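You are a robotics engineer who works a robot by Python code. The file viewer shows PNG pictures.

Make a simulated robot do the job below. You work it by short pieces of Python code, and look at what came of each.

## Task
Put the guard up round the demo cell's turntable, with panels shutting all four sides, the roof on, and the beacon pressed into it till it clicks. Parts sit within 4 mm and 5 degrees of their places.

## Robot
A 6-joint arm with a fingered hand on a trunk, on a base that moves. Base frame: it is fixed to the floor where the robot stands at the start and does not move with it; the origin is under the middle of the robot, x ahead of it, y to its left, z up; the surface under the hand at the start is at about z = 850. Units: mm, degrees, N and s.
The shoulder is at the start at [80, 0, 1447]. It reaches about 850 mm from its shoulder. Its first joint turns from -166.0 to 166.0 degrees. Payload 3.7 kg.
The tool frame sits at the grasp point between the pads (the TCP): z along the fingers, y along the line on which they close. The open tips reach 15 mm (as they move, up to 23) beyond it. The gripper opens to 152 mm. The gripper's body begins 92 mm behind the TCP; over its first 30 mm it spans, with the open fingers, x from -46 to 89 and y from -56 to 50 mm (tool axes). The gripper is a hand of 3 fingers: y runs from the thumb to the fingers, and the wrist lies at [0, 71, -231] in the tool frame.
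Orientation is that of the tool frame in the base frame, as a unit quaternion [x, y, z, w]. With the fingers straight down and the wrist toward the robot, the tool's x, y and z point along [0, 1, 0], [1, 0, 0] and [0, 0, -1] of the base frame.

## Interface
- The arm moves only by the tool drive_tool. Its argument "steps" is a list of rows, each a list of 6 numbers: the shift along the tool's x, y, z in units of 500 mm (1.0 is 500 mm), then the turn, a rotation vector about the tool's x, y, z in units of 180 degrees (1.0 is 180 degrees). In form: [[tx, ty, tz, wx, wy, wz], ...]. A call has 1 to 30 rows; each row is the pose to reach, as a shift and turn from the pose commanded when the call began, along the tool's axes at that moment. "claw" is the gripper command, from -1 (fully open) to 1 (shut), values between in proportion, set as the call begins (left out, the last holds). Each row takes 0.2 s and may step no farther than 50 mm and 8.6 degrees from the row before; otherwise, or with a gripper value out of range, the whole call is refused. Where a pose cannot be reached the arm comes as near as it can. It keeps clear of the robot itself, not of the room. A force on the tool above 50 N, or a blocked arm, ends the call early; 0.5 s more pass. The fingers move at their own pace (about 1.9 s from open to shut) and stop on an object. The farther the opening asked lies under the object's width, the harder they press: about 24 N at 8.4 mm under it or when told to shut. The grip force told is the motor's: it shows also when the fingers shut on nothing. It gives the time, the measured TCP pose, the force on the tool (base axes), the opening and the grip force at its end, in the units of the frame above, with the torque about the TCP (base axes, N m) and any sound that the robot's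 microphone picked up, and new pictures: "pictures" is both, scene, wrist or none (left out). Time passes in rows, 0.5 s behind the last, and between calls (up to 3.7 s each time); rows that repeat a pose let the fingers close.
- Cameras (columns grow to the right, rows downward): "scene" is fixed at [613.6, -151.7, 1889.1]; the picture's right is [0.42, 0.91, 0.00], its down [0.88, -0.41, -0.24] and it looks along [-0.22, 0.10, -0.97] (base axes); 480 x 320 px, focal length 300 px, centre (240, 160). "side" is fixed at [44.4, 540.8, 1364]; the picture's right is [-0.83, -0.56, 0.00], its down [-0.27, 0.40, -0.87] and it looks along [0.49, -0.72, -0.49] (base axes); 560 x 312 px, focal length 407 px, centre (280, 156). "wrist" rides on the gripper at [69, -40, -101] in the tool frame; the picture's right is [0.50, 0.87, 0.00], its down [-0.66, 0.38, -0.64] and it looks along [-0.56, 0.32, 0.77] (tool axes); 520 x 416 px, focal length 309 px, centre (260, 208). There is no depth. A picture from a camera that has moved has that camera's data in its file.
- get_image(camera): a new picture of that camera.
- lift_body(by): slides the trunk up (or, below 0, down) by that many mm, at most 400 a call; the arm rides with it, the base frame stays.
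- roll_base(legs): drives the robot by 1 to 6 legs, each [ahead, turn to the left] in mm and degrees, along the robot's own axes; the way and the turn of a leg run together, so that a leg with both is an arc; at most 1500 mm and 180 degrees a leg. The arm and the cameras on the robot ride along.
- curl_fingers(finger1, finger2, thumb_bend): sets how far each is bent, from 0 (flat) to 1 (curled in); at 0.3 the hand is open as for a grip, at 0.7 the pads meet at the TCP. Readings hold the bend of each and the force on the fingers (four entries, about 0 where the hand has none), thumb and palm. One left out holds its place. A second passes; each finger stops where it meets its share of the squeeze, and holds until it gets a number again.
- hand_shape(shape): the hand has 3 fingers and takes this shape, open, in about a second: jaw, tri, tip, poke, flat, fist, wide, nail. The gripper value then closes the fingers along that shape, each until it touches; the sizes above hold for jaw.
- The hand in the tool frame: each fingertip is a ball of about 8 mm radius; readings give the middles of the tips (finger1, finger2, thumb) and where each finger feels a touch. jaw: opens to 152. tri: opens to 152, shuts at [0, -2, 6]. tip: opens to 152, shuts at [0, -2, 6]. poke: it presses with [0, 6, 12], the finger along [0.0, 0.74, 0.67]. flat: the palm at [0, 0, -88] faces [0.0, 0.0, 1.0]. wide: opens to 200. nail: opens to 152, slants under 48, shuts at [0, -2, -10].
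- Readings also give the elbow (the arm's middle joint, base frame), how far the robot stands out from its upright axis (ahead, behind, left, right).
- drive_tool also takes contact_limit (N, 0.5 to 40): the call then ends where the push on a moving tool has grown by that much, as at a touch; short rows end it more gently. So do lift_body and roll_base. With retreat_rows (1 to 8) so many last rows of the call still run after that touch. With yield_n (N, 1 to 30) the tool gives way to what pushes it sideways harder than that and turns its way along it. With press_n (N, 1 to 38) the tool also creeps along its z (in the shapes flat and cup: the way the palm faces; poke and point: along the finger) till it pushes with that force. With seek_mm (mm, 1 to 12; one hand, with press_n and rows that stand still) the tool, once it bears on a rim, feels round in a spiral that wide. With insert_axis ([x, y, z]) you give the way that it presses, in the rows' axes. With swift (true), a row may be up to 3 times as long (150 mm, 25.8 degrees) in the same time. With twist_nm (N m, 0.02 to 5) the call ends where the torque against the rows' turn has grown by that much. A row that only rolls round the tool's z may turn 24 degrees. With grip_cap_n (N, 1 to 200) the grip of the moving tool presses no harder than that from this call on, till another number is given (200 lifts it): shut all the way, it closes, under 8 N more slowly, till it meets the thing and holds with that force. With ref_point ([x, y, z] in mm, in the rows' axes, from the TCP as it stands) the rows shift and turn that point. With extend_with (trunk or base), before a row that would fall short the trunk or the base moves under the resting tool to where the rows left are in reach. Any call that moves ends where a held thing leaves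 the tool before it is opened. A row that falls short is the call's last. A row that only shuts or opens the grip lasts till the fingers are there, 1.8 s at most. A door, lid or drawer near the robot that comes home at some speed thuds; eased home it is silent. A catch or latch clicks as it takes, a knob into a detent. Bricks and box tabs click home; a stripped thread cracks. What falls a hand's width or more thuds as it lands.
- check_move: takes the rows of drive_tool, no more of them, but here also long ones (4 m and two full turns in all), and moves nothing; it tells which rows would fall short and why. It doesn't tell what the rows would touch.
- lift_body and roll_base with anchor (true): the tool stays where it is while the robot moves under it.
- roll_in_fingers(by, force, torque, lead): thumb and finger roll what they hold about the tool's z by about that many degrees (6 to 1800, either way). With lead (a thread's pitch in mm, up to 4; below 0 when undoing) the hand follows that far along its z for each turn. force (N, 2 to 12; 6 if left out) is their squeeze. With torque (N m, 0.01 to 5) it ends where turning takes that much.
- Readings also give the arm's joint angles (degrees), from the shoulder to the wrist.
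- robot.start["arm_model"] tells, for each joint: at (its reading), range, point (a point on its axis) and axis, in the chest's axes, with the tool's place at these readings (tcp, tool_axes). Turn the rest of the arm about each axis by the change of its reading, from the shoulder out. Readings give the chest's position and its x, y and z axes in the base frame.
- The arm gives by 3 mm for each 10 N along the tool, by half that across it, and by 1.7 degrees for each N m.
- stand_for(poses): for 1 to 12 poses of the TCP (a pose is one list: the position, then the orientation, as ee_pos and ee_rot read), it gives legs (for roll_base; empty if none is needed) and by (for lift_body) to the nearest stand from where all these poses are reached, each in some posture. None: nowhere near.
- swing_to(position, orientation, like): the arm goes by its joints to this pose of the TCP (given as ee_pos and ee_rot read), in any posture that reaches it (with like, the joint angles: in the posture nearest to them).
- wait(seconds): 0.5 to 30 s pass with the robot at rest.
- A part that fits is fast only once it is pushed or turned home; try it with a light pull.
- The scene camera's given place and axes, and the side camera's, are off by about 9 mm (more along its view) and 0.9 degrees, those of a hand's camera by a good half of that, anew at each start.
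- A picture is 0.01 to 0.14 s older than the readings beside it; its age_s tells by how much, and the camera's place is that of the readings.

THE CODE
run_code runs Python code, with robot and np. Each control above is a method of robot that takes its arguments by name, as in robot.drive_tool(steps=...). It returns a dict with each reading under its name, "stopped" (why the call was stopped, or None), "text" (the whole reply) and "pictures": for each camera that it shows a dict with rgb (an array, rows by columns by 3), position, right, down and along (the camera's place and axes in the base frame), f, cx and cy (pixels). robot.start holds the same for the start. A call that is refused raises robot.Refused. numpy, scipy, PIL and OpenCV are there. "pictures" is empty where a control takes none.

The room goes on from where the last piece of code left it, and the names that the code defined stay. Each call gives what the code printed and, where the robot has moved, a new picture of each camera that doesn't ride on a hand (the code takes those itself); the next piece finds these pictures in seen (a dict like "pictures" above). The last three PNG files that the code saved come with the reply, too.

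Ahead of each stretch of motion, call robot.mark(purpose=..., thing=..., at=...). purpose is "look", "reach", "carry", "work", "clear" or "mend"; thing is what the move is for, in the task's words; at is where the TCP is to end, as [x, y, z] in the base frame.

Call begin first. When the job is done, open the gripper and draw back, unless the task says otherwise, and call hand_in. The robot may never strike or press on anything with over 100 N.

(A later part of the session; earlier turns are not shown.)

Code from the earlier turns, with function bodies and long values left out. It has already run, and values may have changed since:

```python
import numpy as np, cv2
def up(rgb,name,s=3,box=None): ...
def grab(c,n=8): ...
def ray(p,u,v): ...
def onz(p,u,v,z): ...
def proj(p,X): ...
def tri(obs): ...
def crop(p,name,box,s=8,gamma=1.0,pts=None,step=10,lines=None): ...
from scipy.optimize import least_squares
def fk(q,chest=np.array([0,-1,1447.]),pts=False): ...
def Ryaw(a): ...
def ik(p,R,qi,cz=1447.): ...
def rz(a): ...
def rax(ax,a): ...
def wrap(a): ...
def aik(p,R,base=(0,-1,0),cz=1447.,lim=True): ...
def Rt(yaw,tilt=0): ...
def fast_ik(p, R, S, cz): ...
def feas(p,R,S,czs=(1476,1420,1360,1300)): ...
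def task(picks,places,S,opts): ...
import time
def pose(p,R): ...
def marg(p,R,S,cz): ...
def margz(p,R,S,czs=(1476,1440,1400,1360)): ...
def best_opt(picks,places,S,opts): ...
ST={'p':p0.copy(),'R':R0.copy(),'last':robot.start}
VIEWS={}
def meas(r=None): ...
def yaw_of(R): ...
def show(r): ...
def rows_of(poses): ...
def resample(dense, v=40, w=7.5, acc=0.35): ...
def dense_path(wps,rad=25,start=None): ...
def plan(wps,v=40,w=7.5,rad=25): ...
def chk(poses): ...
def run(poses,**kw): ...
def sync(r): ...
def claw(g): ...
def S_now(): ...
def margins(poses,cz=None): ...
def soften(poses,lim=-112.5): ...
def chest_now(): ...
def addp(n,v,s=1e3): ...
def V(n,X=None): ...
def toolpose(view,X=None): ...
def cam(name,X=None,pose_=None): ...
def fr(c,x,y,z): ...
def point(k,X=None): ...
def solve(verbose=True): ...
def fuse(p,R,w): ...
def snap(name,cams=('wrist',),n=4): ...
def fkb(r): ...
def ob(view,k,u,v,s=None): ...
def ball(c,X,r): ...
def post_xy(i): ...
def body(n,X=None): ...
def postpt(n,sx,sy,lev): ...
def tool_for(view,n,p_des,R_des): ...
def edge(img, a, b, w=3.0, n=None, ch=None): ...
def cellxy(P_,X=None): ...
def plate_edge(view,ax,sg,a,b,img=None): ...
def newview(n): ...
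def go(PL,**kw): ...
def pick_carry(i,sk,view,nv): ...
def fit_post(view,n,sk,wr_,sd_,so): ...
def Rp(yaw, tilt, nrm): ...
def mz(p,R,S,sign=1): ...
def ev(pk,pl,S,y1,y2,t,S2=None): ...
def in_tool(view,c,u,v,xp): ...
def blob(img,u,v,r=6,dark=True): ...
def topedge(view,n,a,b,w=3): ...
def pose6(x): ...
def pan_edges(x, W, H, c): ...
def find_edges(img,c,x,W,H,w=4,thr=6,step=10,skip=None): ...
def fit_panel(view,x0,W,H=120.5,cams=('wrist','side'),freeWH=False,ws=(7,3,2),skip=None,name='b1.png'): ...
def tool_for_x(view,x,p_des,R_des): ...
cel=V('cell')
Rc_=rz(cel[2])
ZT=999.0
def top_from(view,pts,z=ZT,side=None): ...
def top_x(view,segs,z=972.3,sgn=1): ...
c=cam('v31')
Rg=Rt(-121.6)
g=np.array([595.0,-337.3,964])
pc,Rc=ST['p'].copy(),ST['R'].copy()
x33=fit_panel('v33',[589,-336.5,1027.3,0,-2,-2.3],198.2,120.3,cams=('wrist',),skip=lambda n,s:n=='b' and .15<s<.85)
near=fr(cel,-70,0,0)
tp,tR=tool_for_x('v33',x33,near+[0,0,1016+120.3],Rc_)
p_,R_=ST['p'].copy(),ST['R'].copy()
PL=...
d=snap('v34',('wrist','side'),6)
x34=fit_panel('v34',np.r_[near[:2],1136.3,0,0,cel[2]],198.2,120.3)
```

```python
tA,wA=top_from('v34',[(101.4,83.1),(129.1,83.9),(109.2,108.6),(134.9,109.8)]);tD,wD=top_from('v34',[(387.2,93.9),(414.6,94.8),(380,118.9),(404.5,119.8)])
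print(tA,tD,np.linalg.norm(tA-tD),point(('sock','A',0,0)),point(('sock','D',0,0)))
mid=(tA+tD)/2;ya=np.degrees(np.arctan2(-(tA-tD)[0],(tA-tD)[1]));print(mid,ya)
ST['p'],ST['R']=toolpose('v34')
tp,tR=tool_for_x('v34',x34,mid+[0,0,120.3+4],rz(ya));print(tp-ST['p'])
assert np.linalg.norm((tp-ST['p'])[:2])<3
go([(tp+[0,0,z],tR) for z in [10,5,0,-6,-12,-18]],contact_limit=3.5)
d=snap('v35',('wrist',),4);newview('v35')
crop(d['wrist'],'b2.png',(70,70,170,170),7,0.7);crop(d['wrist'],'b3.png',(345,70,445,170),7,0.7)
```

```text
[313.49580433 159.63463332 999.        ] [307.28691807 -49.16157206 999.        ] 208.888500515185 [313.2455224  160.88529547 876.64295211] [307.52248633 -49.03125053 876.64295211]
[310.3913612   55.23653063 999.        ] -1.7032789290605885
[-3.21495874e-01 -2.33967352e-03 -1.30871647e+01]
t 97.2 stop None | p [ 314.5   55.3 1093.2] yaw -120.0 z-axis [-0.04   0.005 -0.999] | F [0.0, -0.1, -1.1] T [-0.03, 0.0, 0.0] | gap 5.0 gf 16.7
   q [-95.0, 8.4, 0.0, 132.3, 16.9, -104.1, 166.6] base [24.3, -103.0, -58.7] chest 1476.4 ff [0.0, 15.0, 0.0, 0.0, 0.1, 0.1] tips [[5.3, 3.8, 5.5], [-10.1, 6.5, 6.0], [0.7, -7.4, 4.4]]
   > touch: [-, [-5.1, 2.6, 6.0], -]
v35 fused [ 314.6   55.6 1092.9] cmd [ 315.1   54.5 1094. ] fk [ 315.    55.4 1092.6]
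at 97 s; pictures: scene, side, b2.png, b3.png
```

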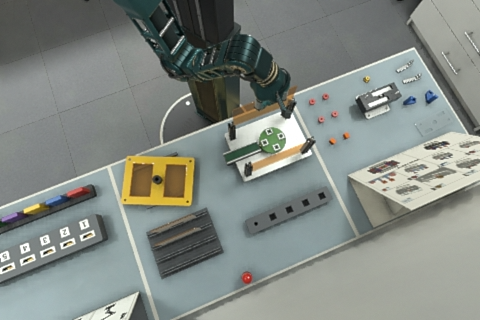

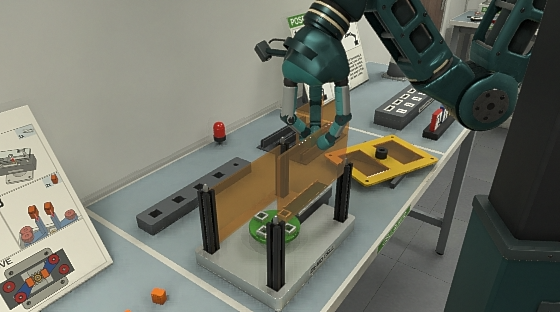

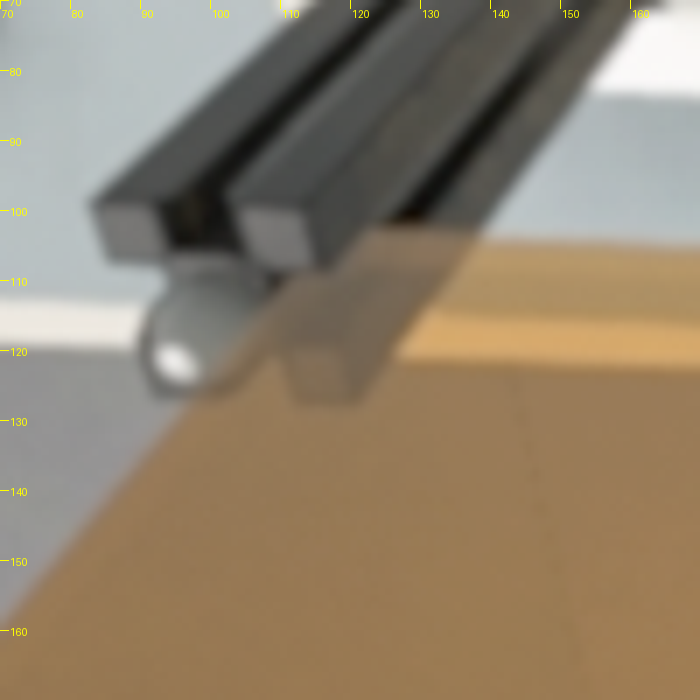

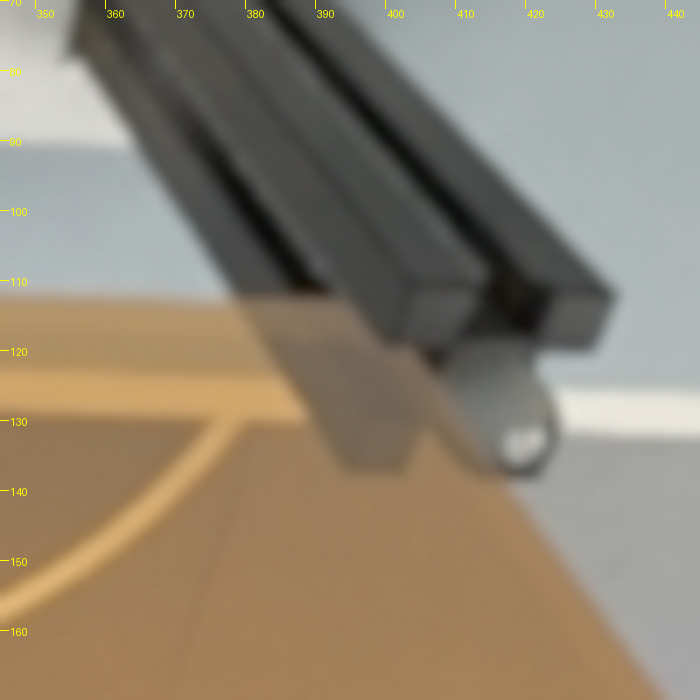

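```python
p_=ST['p'].copy();R_=ST['R'].copy()
go([(p_+[0.2,0,-z],R_) for z in [10,25,40,55,70,85,98,104,108,112]],contact_limit=6)
d=snap('v36',('wrist','side'),4);newview('v36')
crop(d['wrist'],'b1.png',(0,0,520,330),2,0.8,step=20)
S=S_now();print(S)
for nm,pk,pl in [('2',(552,-337),(383,156)),('1',(508,-334),(377,-54))]:
    for t in [0,-10,-15,-20,-25,-30]:
        Ra_=Rp(-181.6,t,-1.6);Rb_=Rp(-91.6,t,88.4)
        def m(p,R):
            o=fast_ik(p,R,S,1476);return None if o is None else o[0][3:].round().astype(int).tolist()
        print(nm,t,Rb_[:,2].round(2),[m(pk+(z,),Ra_) for z in (960,1000,1090)],[m(pl+(z,),Rb_) for z in (1124,984)])
```

```text
t 102.6 stop stopped in row 10: the force on the tool changed by as much as was asked; the commanded pose now lies on the row's line, as far along as the tool got | p [315.6  56.5 985.4] yaw -120.0 z-axis [-0.04   0.006 -0.999] | F [-0.2, -1.2, 0.8] T [0.0, 0.03, 0.01] | gap 5.5 gf 16.5
   q [-94.8, -1.2, 0.0, 117.0, 16.8, -80.1, 159.3] base [24.3, -103.1, -58.7] chest 1476.4 ff [0.0, 16.2, 0.0, 0.0, 0.1, 0.1] tips [[5.3, 3.8, 5.5], [-10.1, 6.5, 6.0], [0.7, -7.4, 4.4]]
   > touch: [-, [-5.9, 3.2, 5.4], -]
   > stopped in row 10: the force on the tool changed by as much as was asked; the commanded pose now lies on the row's line, as far along as the tool got
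v36 fused [315.8  55.6 985.3] cmd [315.6  56.5 985.4] fk [317.   56.  985.4]
[  65.86152895 -171.45670641]
2 0 [ 0.  0. -1.] [[72, 14, -61, 157], [80, 14, -69, 160], [92, 13, -86, 164]] [[106, 30, -104, 146], [89, 30, -81, 133]]
2 -10 [ 0.17 -0.   -0.98] [[76, 2, -59, 161], [83, 2, -67, 161], [95, 2, -84, 162]] [[113, 22, -101, 142], [96, 22, -75, 132]]
2 -15 [ 0.26 -0.01 -0.97] [[76, -4, -57, 163], [84, -4, -65, 162], [96, -3, -82, 161]] [[116, 17, -99, 140], [98, 18, -72, 132]]
2 -20 [ 0.34 -0.01 -0.94] [[76, -10, -55, 165], [84, -9, -64, 164], [96, -9, -81, 161]] [[118, 13, -96, 138], [100, 14, -68, 132]]
2 -25 [ 0.42 -0.01 -0.91] [[75, -17, -54, 168], [83, -16, -62, 165], [96, -14, -79, 161]] [[120, 8, -93, 136], [101, 9, -64, 132]]
2 -30 [ 0.5  -0.01 -0.87] [[74, -24, -52, 171], [82, -22, -60, 167], [96, -20, -77, 161]] [[122, 4, -89, 135], [102, 5, -59, 132]]
1 0 [ 0.  0. -1.] [[85, 15, -66, 157], [92, 14, -74, 159], [103, 14, -91, 163]] [[128, 50, -124, 137], [110, 40, -102, 113]]
1 -10 [ 0.17 -0.   -0.98] [[88, 3, -63, 160], [95, 3, -71, 160], [106, 3, -89, 161]] [[136, 44, -120, 130], [117, 37, -95, 108]]
1 -15 [ 0.26 -0.01 -0.97] [[88, -3, -61, 161], [95, -3, -69, 161], [107, -2, -87, 160]] [[139, 41, -117, 126], [120, 36, -90, 105]]
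1 -20 [ 0.34 -0.01 -0.94] [[88, -9, -59, 163], [95, -9, -68, 162], [107, -8, -85, 159]] [[142, 38, -113, 122], [122, 34, -84, 102]]
1 -25 [ 0.42 -0.01 -0.91] [[87, -16, -58, 166], [95, -15, -66, 163], [107, -13, -83, 159]] [[145, 35, -108, 118], [123, 33, -78, 98]]
1 -30 [ 0.5  -0.01 -0.87] [[86, -23, -56, 169], [93, -21, -64, 165], [107, -19, -81, 159]] [[147, 32, -102, 114], [123, 33, -71, 95]]
at 103 s; pictures: scene, side, b1.png
```

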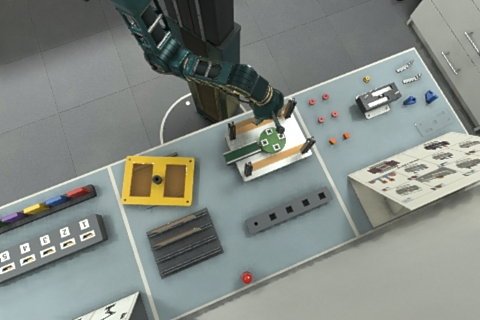

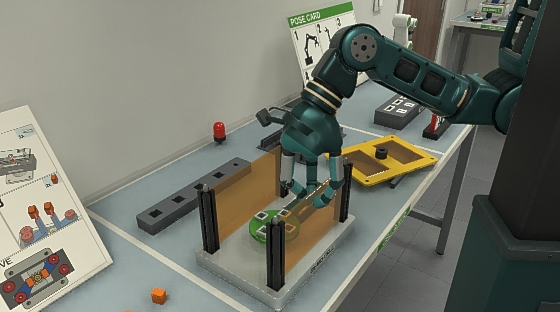

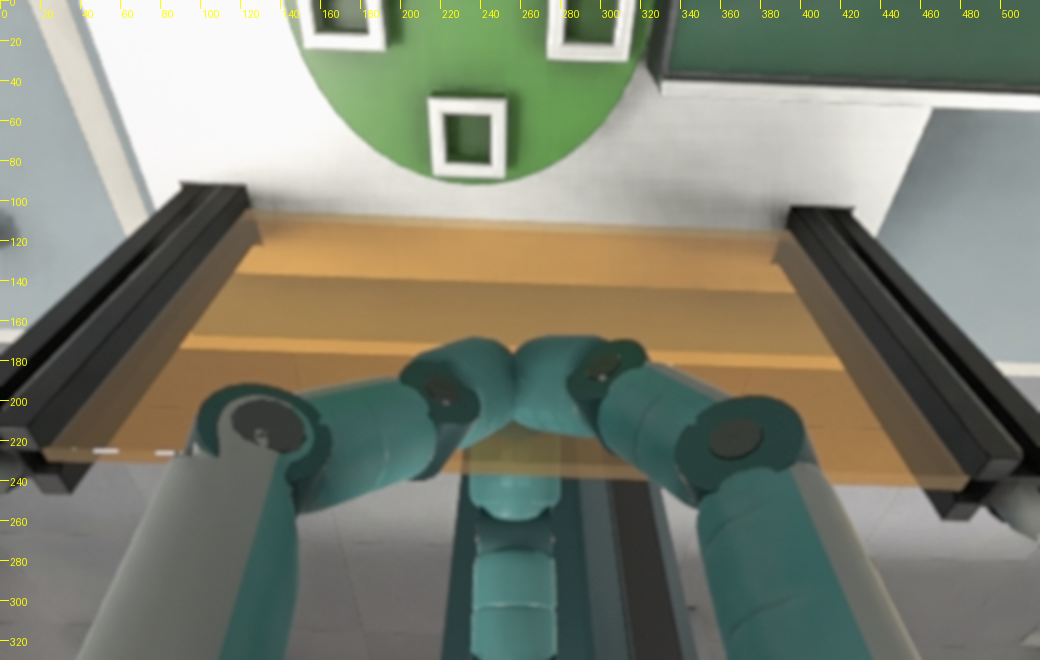

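```python
ST['p'],ST['R']=VIEWS['v36']['pose'];p_=ST['p'].copy();R_=ST['R'].copy()
Rg=Rp(-181.6,-10,-1.6);g=np.array([549.3-3.6,-336,958]);g[1]-=5*Rg[1,2]
robot.mark(purpose='clear',thing='second long panel',at=(p_+[0,0,60]).tolist())
PL=[(p_,R_)]+plan([(p_+[0,0,62],R_),(np.array([440,-130,1062]),Rp(-152,-5,28)),(g+[0,0,44],Rg)],v=42,rad=28)
print(margins(PL))
robot.mark(purpose='reach',thing='short panel',at=g.tolist())
go(PL,claw=claw(20))
d=snap('v37',('wrist','side'));newview('v37');c=cam('v37')
def pan_pts(x0,y0,W,z=972.3): return [fr([x0,y0,-1.6],0,s*W/2,z) for s in (1,0.5,0,-0.5,-1)]
crop(d['wrist'],'b2.png',(0,0,520,416),2,0.8,step=20,pts=[proj(c,P_) for P_ in pan_pts(549.3,-336,128)+pan_pts(504,-334,128)])
```

```text
[(13, 117, 159), (12, 119, 160), (10, 124, 162), (9, 128, 163), (10, 128, 162), (11, 128, 161), (12, 127, 160), (12, 126, 160), (13, 123, 159), (13, 119, 159), (14, 114, 158), (14, 108, 158), (13, 102, 159), (12, 94, 160), (11, 88, 161), (11, 85, 161)]
t 106.8 stop None | p [ 545.  -338.1 1002.1] yaw 178.2 z-axis [-0.004 -0.176 -0.984] | F [-0.2, 0.0, -0.4] T [0.02, -0.02, -0.02] | gap 20.6 gf 0.1
   q [-42.1, 23.8, 0.0, 84.8, 2.2, -67.5, 161.3] base [24.3, -103.0, -58.7] chest 1476.4 ff [0.1, 0.0, 0.1, 0.0, 0.1, 0.0] tips [[15.7, 8.5, 6.7], [-16.5, 9.2, 6.1], [0.3, -18.5, 6.1]]
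v37 fused [ 545.1 -337.6 1001.7] cmd [ 545.7 -335.1 1002. ] fk [ 547.  -336.6 1001.7]
at 107 s; pictures: scene, side, b2.png
```

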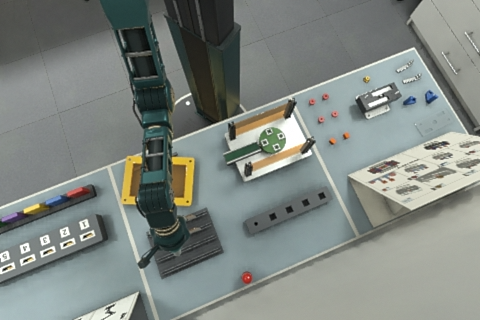

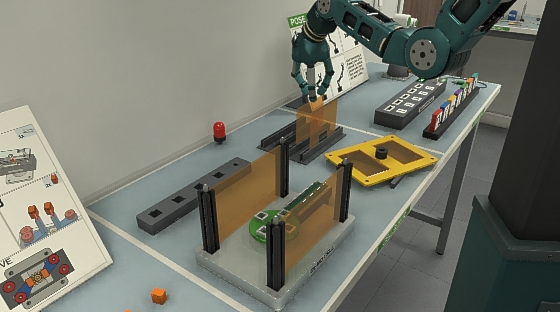

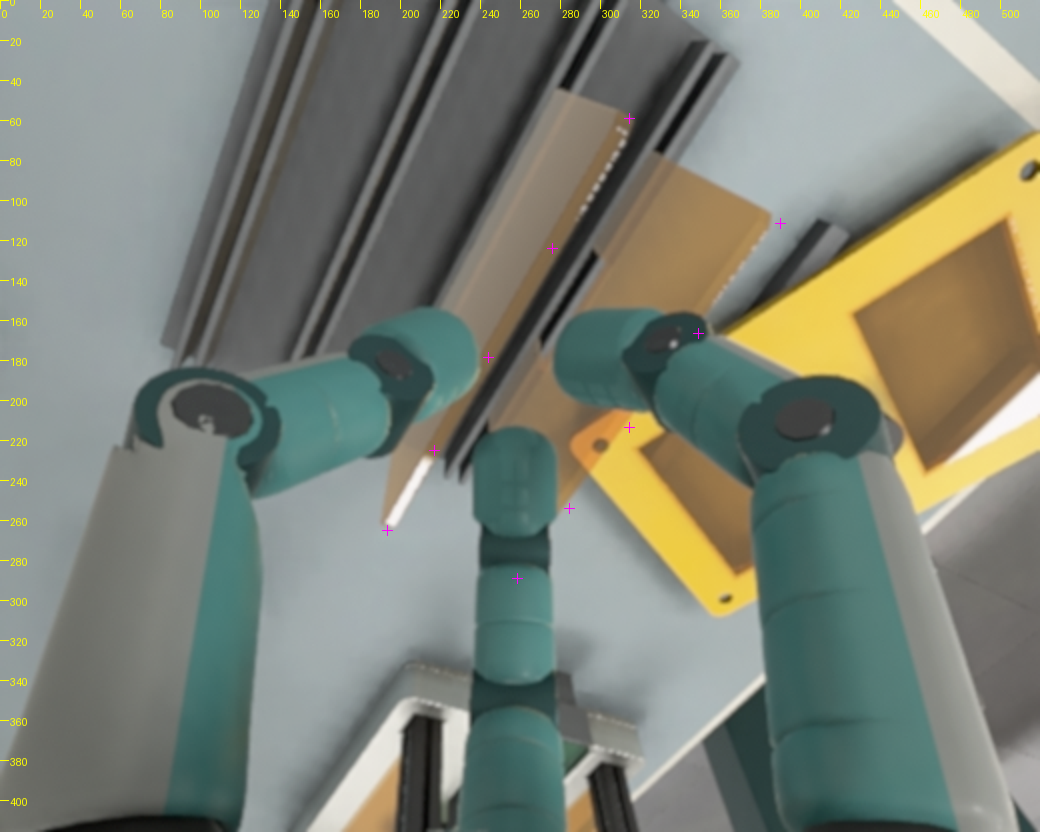

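```python
ST['p'],ST['R']=toolpose('v37')
go(plan([(g+[0,0,30],Rg),(g,Rg)],v=16,rad=5))
assert np.linalg.norm(ST['last']['ft_force'])<3
run([(g,Rg)]*2,claw=1,grip_cap_n=16)
robot.mark(purpose='carry',thing='short panel',at=[383,156,984])
Rb_=Rp(-91.6,-10,88.4);left=fr(cel,0,105,0)
tp=left+[0,0,1017+120.3-(972.3-958)]+rz(90)@(g-np.array([549.3+1,-336,958]))
PL=plan([(g+[0,0,32],Rg)],v=18)[:-1]
PL+=resample(dense_path([(g+[0,0,150],Rg),(np.array([500,-90,tp[2]+8]),Rp(-136.6,-10,43.4)),(tp,Rb_)],rad=35,start=PL[-1]),38,7.5)
print(margins(PL),[p.round().tolist() for p,R in PL])
go(PL)
d=snap('v38',('wrist','side'),6);newview('v38')
x38=fit_panel('v38',np.r_[left[:2],1137.3,0,0,cel[2]+90],128.2,120.3)
crop(d['side'],'b2.png',(170,60,330,260),5,0.8)
```

```text
t 108.3 stop None | p [ 545.6 -334.5  959.5] yaw 178.3 z-axis [-0.003 -0.177 -0.984] | F [0.1, -0.1, 0.3] T [-0.01, 0.02, 0.0] | gap 20.6 gf 0.1
   q [-42.5, 22.8, 0.0, 77.2, 2.1, -58.8, 161.4] base [24.3, -103.1, -58.7] chest 1476.4 ff [0.0, 0.0, 0.0, 0.0, 0.0, 0.0] tips [[15.7, 8.5, 6.7], [-16.5, 9.2, 6.1], [0.3, -18.5, 6.1]]
t 109.6 stop None | p [ 544.6 -334.6  958.8] yaw 178.3 z-axis [-0.003 -0.177 -0.984] | F [0.4, 0.6, -0.5] T [0.01, -0.05, 0.01] | gap 4.6 gf 16.4
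   q [-42.5, 22.7, 0.0, 77.2, 2.1, -58.7, 161.3] base [24.3, -103.1, -58.7] chest 1476.4 ff [11.8, 13.6, 0.0, 0.0, 18.9, 0.1] tips [[6.3, 4.1, 3.4], [-6.0, 4.0, 5.5], [0.4, -10.7, 5.5]]
   > mean force: [0.13, -0.08, 0.2]
   > touch: [[5.2, -0.2, 3.2], [-4.9, -0.7, 4.8], [0.6, -6.0, 5.8]]
[(11, 78, 161), (11, 80, 161), (11, 82, 161), (11, 84, 161), (10, 89, 162), (10, 93, 162), (10, 98, 162), (12, 104, 160), (14, 108, 158), (16, 111, 156), (17, 114, 154), (16, 116, 153), (14, 117, 152), (13, 118, 151), (12, 119, 150), (12, 120, 149), (12, 120, 148), (12, 120, 147), (12, 118, 146), (13, 116, 144), (14, 114, 143), (14, 113, 142)] [[546.0, -335.0, 963.0], [546.0, -335.0, 974.0], [546.0, -335.0, 985.0], [546.0, -335.0, 998.0], [546.0, -335.0, 1024.0], [546.0, -335.0, 1061.0], [545.0, -329.0, 1096.0], [539.0, -298.0, 1112.0], [532.0, -261.0, 1115.0], [525.0, -225.0, 1118.0], [518.0, -189.0, 1122.0], [512.0, -153.0, 1125.0], [505.0, -116.0, 1128.0], [494.0, -81.0, 1130.0], [479.0, -47.0, 1130.0], [463.0, -14.0, 1129.0], [447.0, 19.0, 1127.0], [431.0, 53.0, 1126.0], [415.0, 86.0, 1125.0], [399.0, 119.0, 1124.0], [388.0, 143.0, 1123.0], [382.0, 154.0, 1123.0]]
t 114.5 stop None | p [ 380.7  157.  1126.1] yaw -91.4 z-axis [ 0.171 -0.006 -0.985] | F [1.1, -0.2, -1.2] T [0.01, 0.01, 0.02] | gap 4.6 gf 16.1
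   q [-102.1, 24.7, 0.0, 113.2, 21.8, -101.2, 142.7] base [24.3, -103.0, -58.7] chest 1476.4 ff [13.1, 15.3, 0.1, 0.0, 20.5, 0.0] tips [[6.3, 4.5, 3.6], [-5.7, 2.8, 5.0], [0.4, -10.7, 5.5]]
   > touch: [[4.5, -0.2, 4.5], [-4.3, -1.4, 6.3], [0.4, -6.3, 5.8]]
v38 fused [ 380.4  156.2 1125.2] cmd [ 382.3  154.4 1123. ] fk [ 380.1  156.9 1124.5]
panel [ 383.55  161.07 1142.      2.5     1.98   87.2   128.22  120.31] {'wrist': [11, 29, 8, 3], 'side': [6, 3, 12, 11]} rms 1.1
at 114 s; pictures: scene, side, b1.png, b2.png
```

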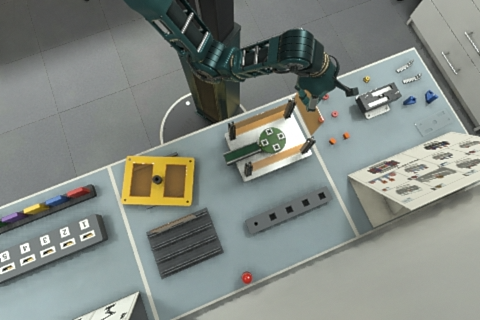

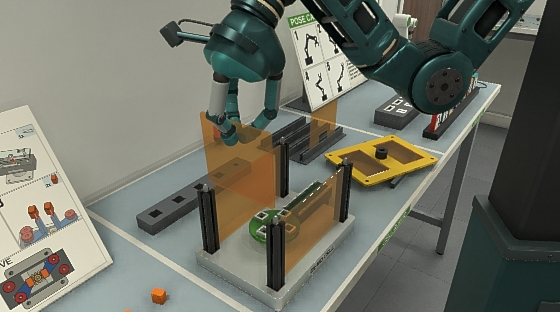

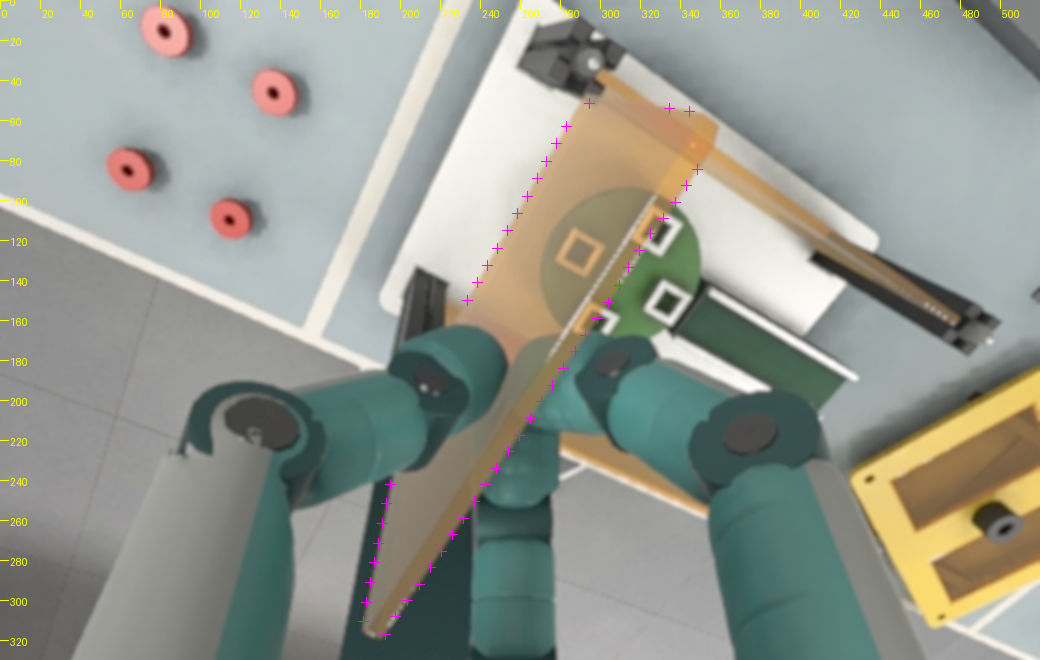

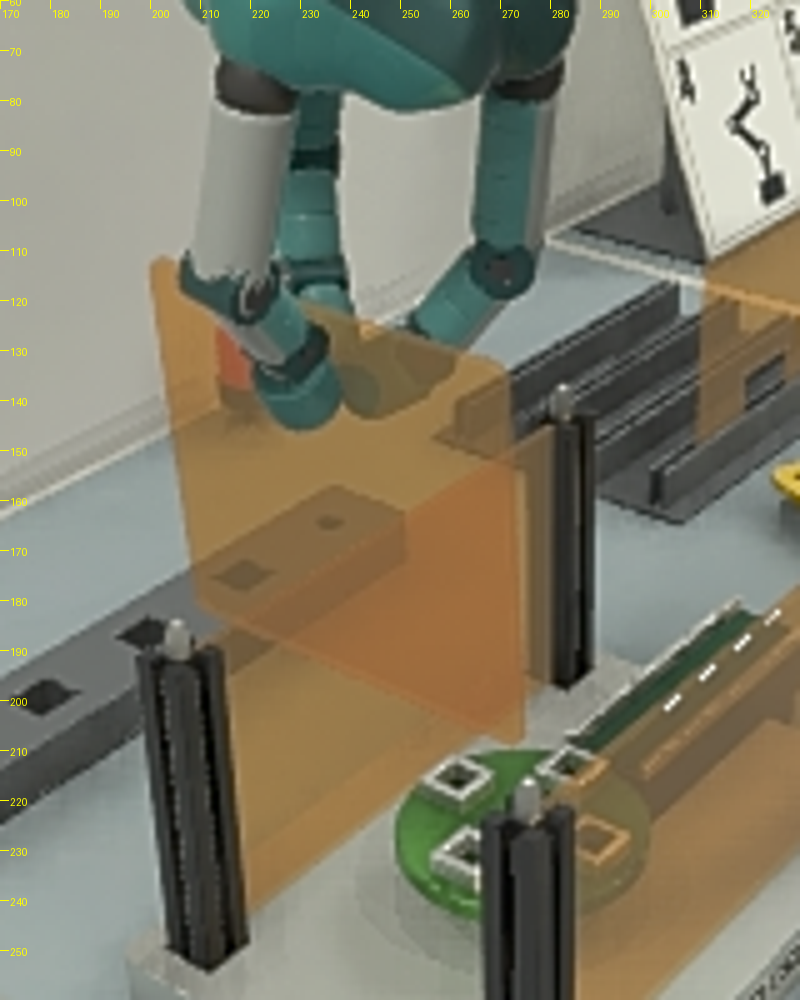

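```python
x38=fit_panel('v38',x38[:6],128.2,120.3,ws=(4,3,2),freeWH=False,name=None)
def pan_lines(c,x):
    E,_=pan_edges(x[:6],x[6],x[7],c);return [[tuple(proj(c,a)),tuple(proj(c,b))] for _,a,b in E]
def post_pts(c,k,xy=None):
    s=point(('sock',k,0,0)) if xy is None else xy
    return [proj(c,fr([s[0],s[1],cel[2]],a*9.85,b*9.85,ZT)) for a in(1,-1) for b in(1,-1)]+[proj(c,[s[0],s[1],ZT+13.5])]
c=cam('v38');d=VIEWS['v38']
crop(d['wrist'],'b1.png',(250,0,370,100),9,0.7,lines=pan_lines(c,x38),pts=post_pts(c,'B'))
c=cam('side')
crop(d['side'],'b2.png',(190,105,295,235),9,0.8,lines=pan_lines(c,x38),pts=post_pts(c,'B')+post_pts(c,'A')+post_pts(c,'C'))
c=cam('v38')
crop(d['wrist'],'b3.png',(270,90,510,200),5,0.8,pts=post_pts(c,'C')+[proj(c,point('n%d'%i)) for i in (1,2,3,4)])
```

```text
panel [ 383.55  161.06 1141.97    2.5     1.98   87.19  128.22  120.31] {'wrist': [11, 29, 8, 3], 'side': [6, 4, 12, 11]} rms 1.13
at 114 s; pictures: b1.png, b2.png, b3.png
```

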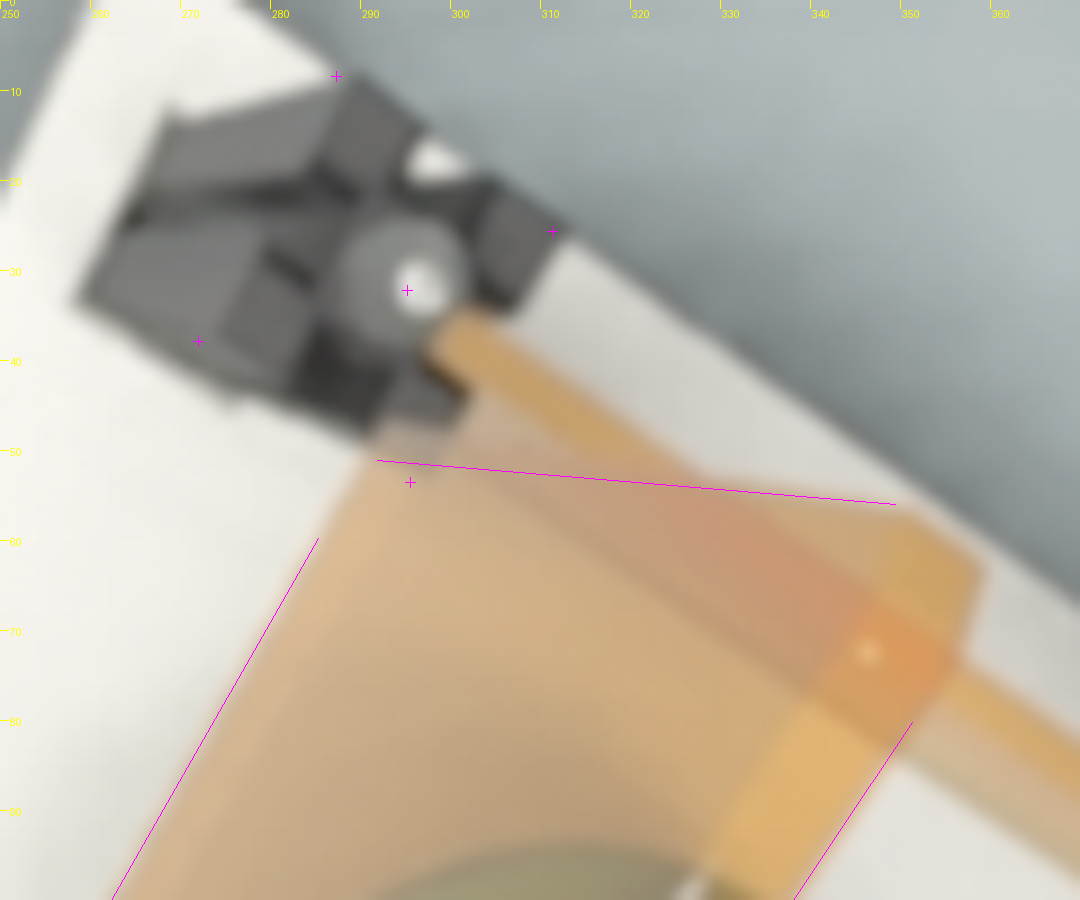

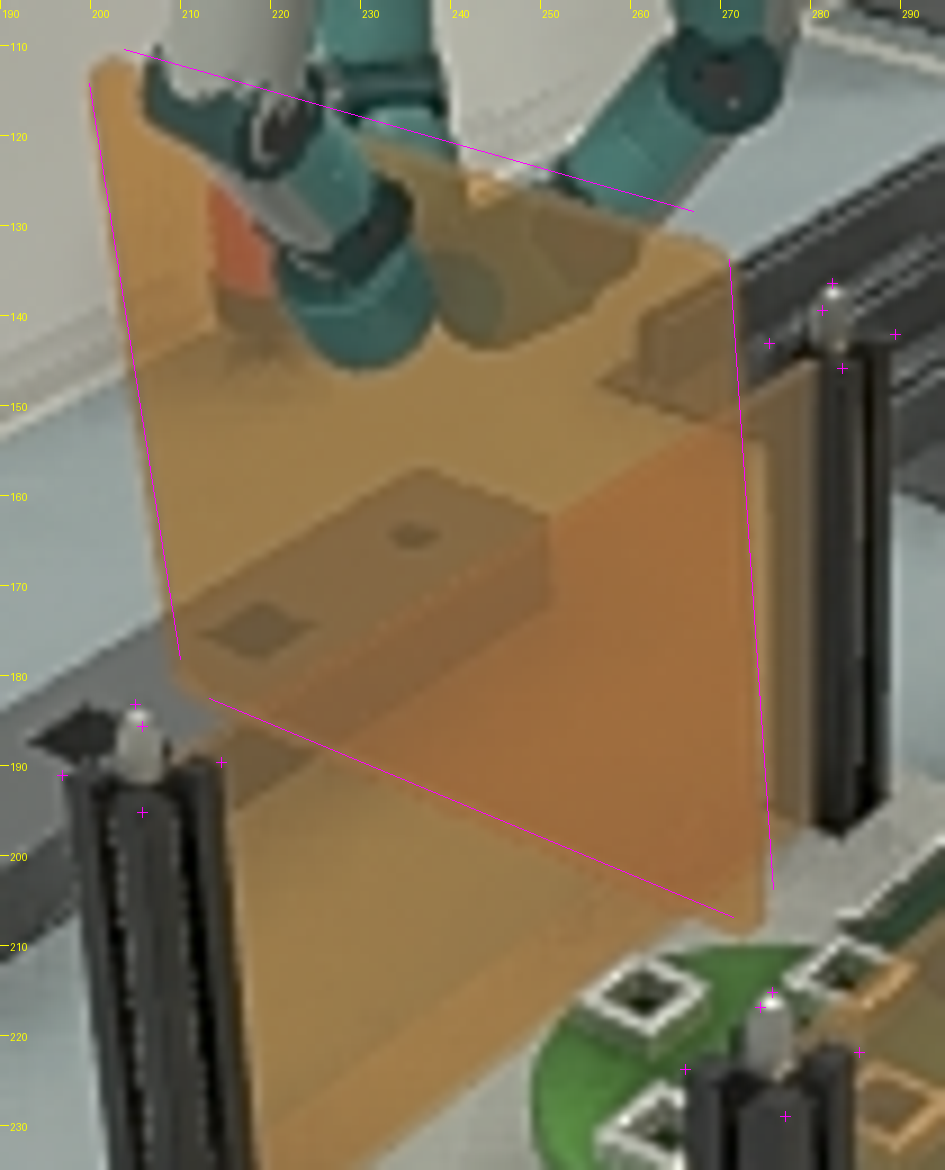

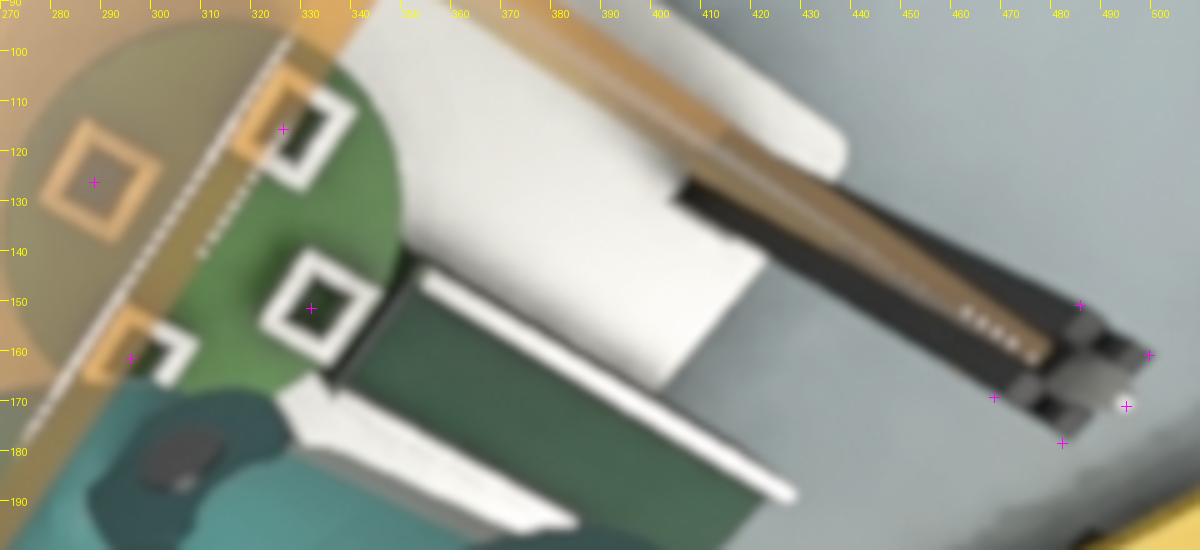

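```python
addp('ztc',998.5,2)
for k in 'ABCD': addp('ln'+k,[0,0],0.6)
def ctop(k,a,b):
    def f(X):
        s=point(('sock',k,0,0),X)[:2]+V('ln'+k,X);w=V('pw',X)[0]
        return fr([s[0],s[1],V('cell',X)[2]],a*w,b*w,V('ztc',X)[0]+(V('pin',X)[0] if a==0 else 0))
    return ('fn',f)
Q4=[(1,1),(1,-1),(-1,1),(-1,-1)]
for vw,k,pts in [('v38','B',[(289.8,8.3),(313.4,25.6),(274,37.3),(297.2,53.2)]),('v38','C',[(487.6,151),(500.8,160.5),(469.6,168.4),(483,178)]),
  ('v28','B',[(102.9,85.8),(130.3,86.3),(111.3,111.8),(136.7,112)]),('v28','C',[(391,90.4),(418.6,90.7),(383.9,115.6),(409.2,115.8)]),
  ('v34','A',[(101.4,83.1),(129.1,83.9),(109.2,108.6),(134.9,109.8)]),('v34','D',[(387.2,93.9),(414.6,94.8),(380,118.9),(404.5,119.8)])]:
    for q,(u,v) in zip(Q4,pts): ob(vw,ctop(k,*q),u,v,0.6)
for k,u,v in [('n2',290.2,126),('n4',333.8,151),('n3',328.6,115.5),(('sock','B',1,1),268.7,11.2),(('sock','B',-1,1),257.3,33.5),(('sock','B',-1,-1),275.8,45.8)]: ob('v38',k,u,v)
for vw,k,u,v in [('v28',('sock','B',1,1),146.5,39.6),('v28',('sock','C',1,-1),374,44),('v34',('sock','A',1,1),146.2,39.6),('v34',('sock','D',1,-1),372.5,48.8),('v28','n2',218.7,129.5),('v28','n4',273.2,130.5),('v28','n1',246.4,153),('v34','n1',244.3,17)]: ob(vw,k,u,v,.8)
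for k,u,v in [('B',205.2,183.6),('A',275.7,215.3),('C',282.5,136.7),('D',346,156.7)]: ob('side',ctop(k,0,0),u,v,.5)
t0=time.time();solve(['he','side','cell','zp','ztc','pin','lnA','lnB','lnC','lnD','d_v38','d_v28','d_v34']);print(time.time()-t0)
cel=V('cell');ZT=V('ztc')[0]
xa=fit_panel('v38',x38[:6],128.2,120.3,ws=(4,3,2),name=None)
xb=fit_panel('v38',xa[:6],128.2,120.3,ws=(3,2),cams=('wrist',),name=None)
xc=fit_panel('v38',xa[:6],128.2,120.3,ws=(3,2),freeWH=True,name=None)
c=cam('side')
crop(d['side'],'b2.png',(190,105,295,235),9,0.8,lines=pan_lines(c,xa),pts=[m for _,m in find_edges(d['side'],c,xa[:6],128.2,120.3,3,step=6)])
```

```text
he [ 5.27 -2.42 -3.28  0.75  0.18 -0.36] +- [0.54 0.41 0.85 0.09 0.08 0.07]
side [-1.13 -0.04  2.68  0.26 -0.16 -0.32] +- [1.41 1.49 1.23 0.1  0.09 0.08]
cell [380.43  53.9   -1.59] +- [0.51 0.37 0.09]
zp [876.42] +- [0.91]
pin [12.9] +- [0.47]
d_v28 [ 0.29  0.12  0.01 -0.01 -0.01  0.01] +- [0.48 0.46 0.59 0.09 0.09 0.08]
d_v34 [ 0.5   0.36  0.4   0.02 -0.05  0.03] +- [0.51 0.52 0.67 0.09 0.09 0.09]
d_v38 [-0.87  0.84  0.45  0.02  0.03 -0.  ] +- [0.49 0.5  0.63 0.09 0.09 0.08]
ztc [998.72] +- [0.9]
lnA [ 0.38 -0.32] +- [0.37 0.41]
lnB [-0.03 -0.04] +- [0.28 0.29]
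lnC [ 0.13 -0.04] +- [0.34 0.41]
lnD [0.28 0.06] +- [0.38 0.43]
  res ('v9', ('sock', 'C', -1, -1)) [0.5 1.3]
cost 86.65338135981929 226
21.959092617034912
panel [ 382.75  161.96 1142.38    2.51    1.95   87.22  128.22  120.31] {'wrist': [11, 29, 8, 3], 'side': [6, 4, 12, 11]} rms 1.08
panel [ 382.75  162.2  1143.05    2.48    2.04   87.28  128.2   120.3 ] {'wrist': [11, 29, 8, 3]} rms 0.91
panel [ 382.05  161.53 1141.23    2.44    1.94   87.23  130.05  121.58] {'wrist': [11, 29, 8, 3], 'side': [6, 7, 12, 11]} rms 1.03
at 114 s; pictures: b2.png
```

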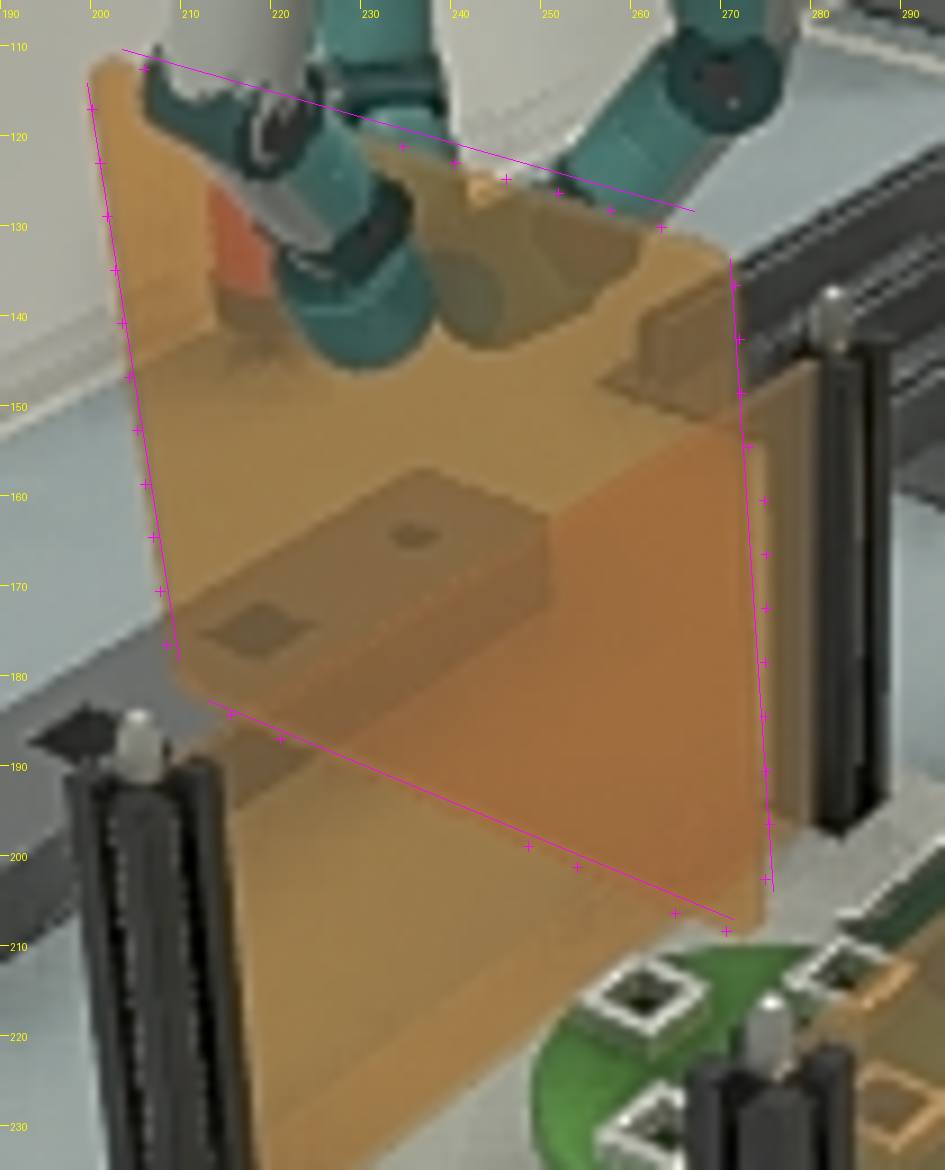

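```python
TH=[3.0]
def pan_edges(x,W,H,c,th=None):
    p,R=pose6(x);o=R.T@(c['position']-p);t=(th or TH[0])/2*np.sign(o[0]);E=[]
    for nm,a,b,nrm,d0 in [('b',(-W/2+6,-H),(W/2-6,-H),(0,-1),H),('t',(-W/2+6,0),(W/2-6,0),(0,1),0),('l',(W/2,-6),(W/2,-H+6),(1,0),W/2),('r',(-W/2,-6),(-W/2,-H+6),(-1,0),W/2)]:
        xx=-t if o[1]*nrm[0]+o[2]*nrm[1]>d0 else t
        E.append((nm,p+R@[xx,a[0],a[1]],p+R@[xx,b[0],b[1]]))
    return E,p+R@[0,0,-H/2]
def fit_pts(view,F_,x0,W=128.2,H=120.3,sig={'wrist':.5,'side':.4},sth=.5):
    C={k:(cam(view) if k=='wrist' else cam(k)) for k in F_}
    def f(y):
        r=[]
        for k in F_:
            E,_=pan_edges(y[:6],y[6],y[7],C[k],y[8]);L_=[(proj(C[k],a),proj(C[k],b)) for _,a,b in E]
            for ei,m in F_[k]:
                a,b=L_[ei];t=(b-a)/np.linalg.norm(b-a);m=np.array(m);r.append((t[0]*(m-a)[1]-t[1]*(m-a)[0])/sig[k])
        return np.r_[r,(y[6:]-[W,H,3.2])/[.3,.3,sth],(y[:6]-x0)/[10,10,4,5,8,8]]
    s=least_squares(f,np.r_[x0,W,H,3.2],loss='soft_l1');print(s.x.round(2),'rms',np.sqrt(np.mean(s.fun**2)).round(2));print(s.fun.round(1));return s.x
Fw=[e for e in find_edges(d['wrist'],cam('v38'),xa[:6],128.2,120.3,3) if not(e[0]==3 and e[1][0]<310)]
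Fs=[e for e in find_edges(d['side'],cam('side'),xa[:6],128.2,120.3,3,step=6) if not(e[0]==2 and 153<e[1][1]<199)]
xa=fit_pts('v38',{'wrist':Fw,'side':Fs},xa[:6])
def corners(x):
    p,R=pose6(x[:6]);return np.array([p+R@[0,s*x[6]/2,-x[7]] for s in(1,-1)]).round(1)
print(corners(xa));print(corners(xb));print(point(ctop('A',0,0)),point(ctop('B',0,0)))
```

```text
[ 382.23  161.57 1138.94    1.47    2.48   87.53  128.    119.92    4.83] rms 1.07
[-0.4 -0.3 -0.2 -0.2 -0.2 -0.2 -0.3 -0.2 -0.2 -0.2  0.2  0.2  0.3  0.1
  0.1  5.9  2.8  2.9  0.5 -0.5 -0.5 -0.1 -0.4 -0.3 -0.3 -0.1 -0.3 -0.6
 -0.5 -0.1 -0.2 -0.7 -0.8 -0.7 -0.6 -0.7 -0.7 -0.3  0.9 -0.2  0.7  0.1
 -0.3 -0.7 -0.8 -0.8 -1.3 -1.5 -0.5  0.1 -0.9 -0.4 -0.3 -0.3  0.6 -0.4
  1.   0.3  0.8  0.9  0.5  0.6  1.   1.2  0.9  1.3  2.7 -0.9 -0.7 -0.5
 -0.3 -0.1  0.2  0.3  0.5  0.6  0.8  1.1 -0.7 -1.3  3.3 -0.1 -0.  -0.9
 -0.2  0.1  0. ]
[[ 315.   159.4 1020.8]
 [ 442.9  153.7 1017.5]]
[[ 313.4  161.3 1025.7]
 [ 441.3  155.  1020.2]]
[ 313.80201398  160.4445645  1011.61447946] [ 453.21797993  156.85807442 1011.61447946]
at 114 s; pictures: none, as the robot has not moved
```

```python
TH[0]=4.4
tA,tB=point(ctop('A',0,0)),point(ctop('B',0,0));mid=(tA+tB)/2;mid[2]=ZT;ya=np.degrees(np.arctan2(*(tB-tA)[1::-1]))+90
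ST['p'],ST['R']=toolpose('v38')
tp,tR=tool_for_x('v38',xa,mid+[0,0,120+4],rz(ya));print(tp-ST['p'],ya)
go([(tp+[0,0,z],tR) for z in [13,9,3,0]],contact_limit=3)
d=snap('v39',('wrist','side'),6);newview('v39')
x39=np.r_[mid+[0,0,124],0,0,ya,128.2,120.3]
c=cam('v39')
crop(d['wrist'],'b1.png',(250,0,370,100),9,0.7,lines=pan_lines(c,x39),pts=post_pts(c,'B'))
c=cam('side')
crop(d['side'],'b2.png',(190,110,295,240),9,0.7,pts=[proj(c,P_) for P_ in corners(x39)])
```

```text
[  1.71972023  -2.39622668 -16.47455643] 88.52638518801652
t 115.8 stop None | p [ 380.3  154.7 1107.8] yaw -90.3 z-axis [ 0.197  0.041 -0.98 ] | F [-0.3, 0.5, -1.0] T [-0.02, -0.03, 0.01] | gap 4.7 gf 16.4
   q [-100.9, 21.1, 0.0, 114.0, 23.4, -96.4, 139.5] base [24.3, -103.0, -58.7] chest 1476.4 ff [12.5, 15.9, 0.0, 0.1, 21.3, 0.0] tips [[6.3, 4.5, 3.6], [-5.7, 2.8, 5.0], [0.4, -10.7, 5.5]]
   > touch: [[4.8, -0.9, 4.8], [-5.0, -0.8, 5.2], [-0.6, -6.0, 6.2]]
v39 fused [ 381.1  153.8 1108. ] cmd [ 381.3  154.6 1109.2] fk [ 382.5  154.1 1108.5]
at 116 s; pictures: scene, side, b1.png, b2.png
```

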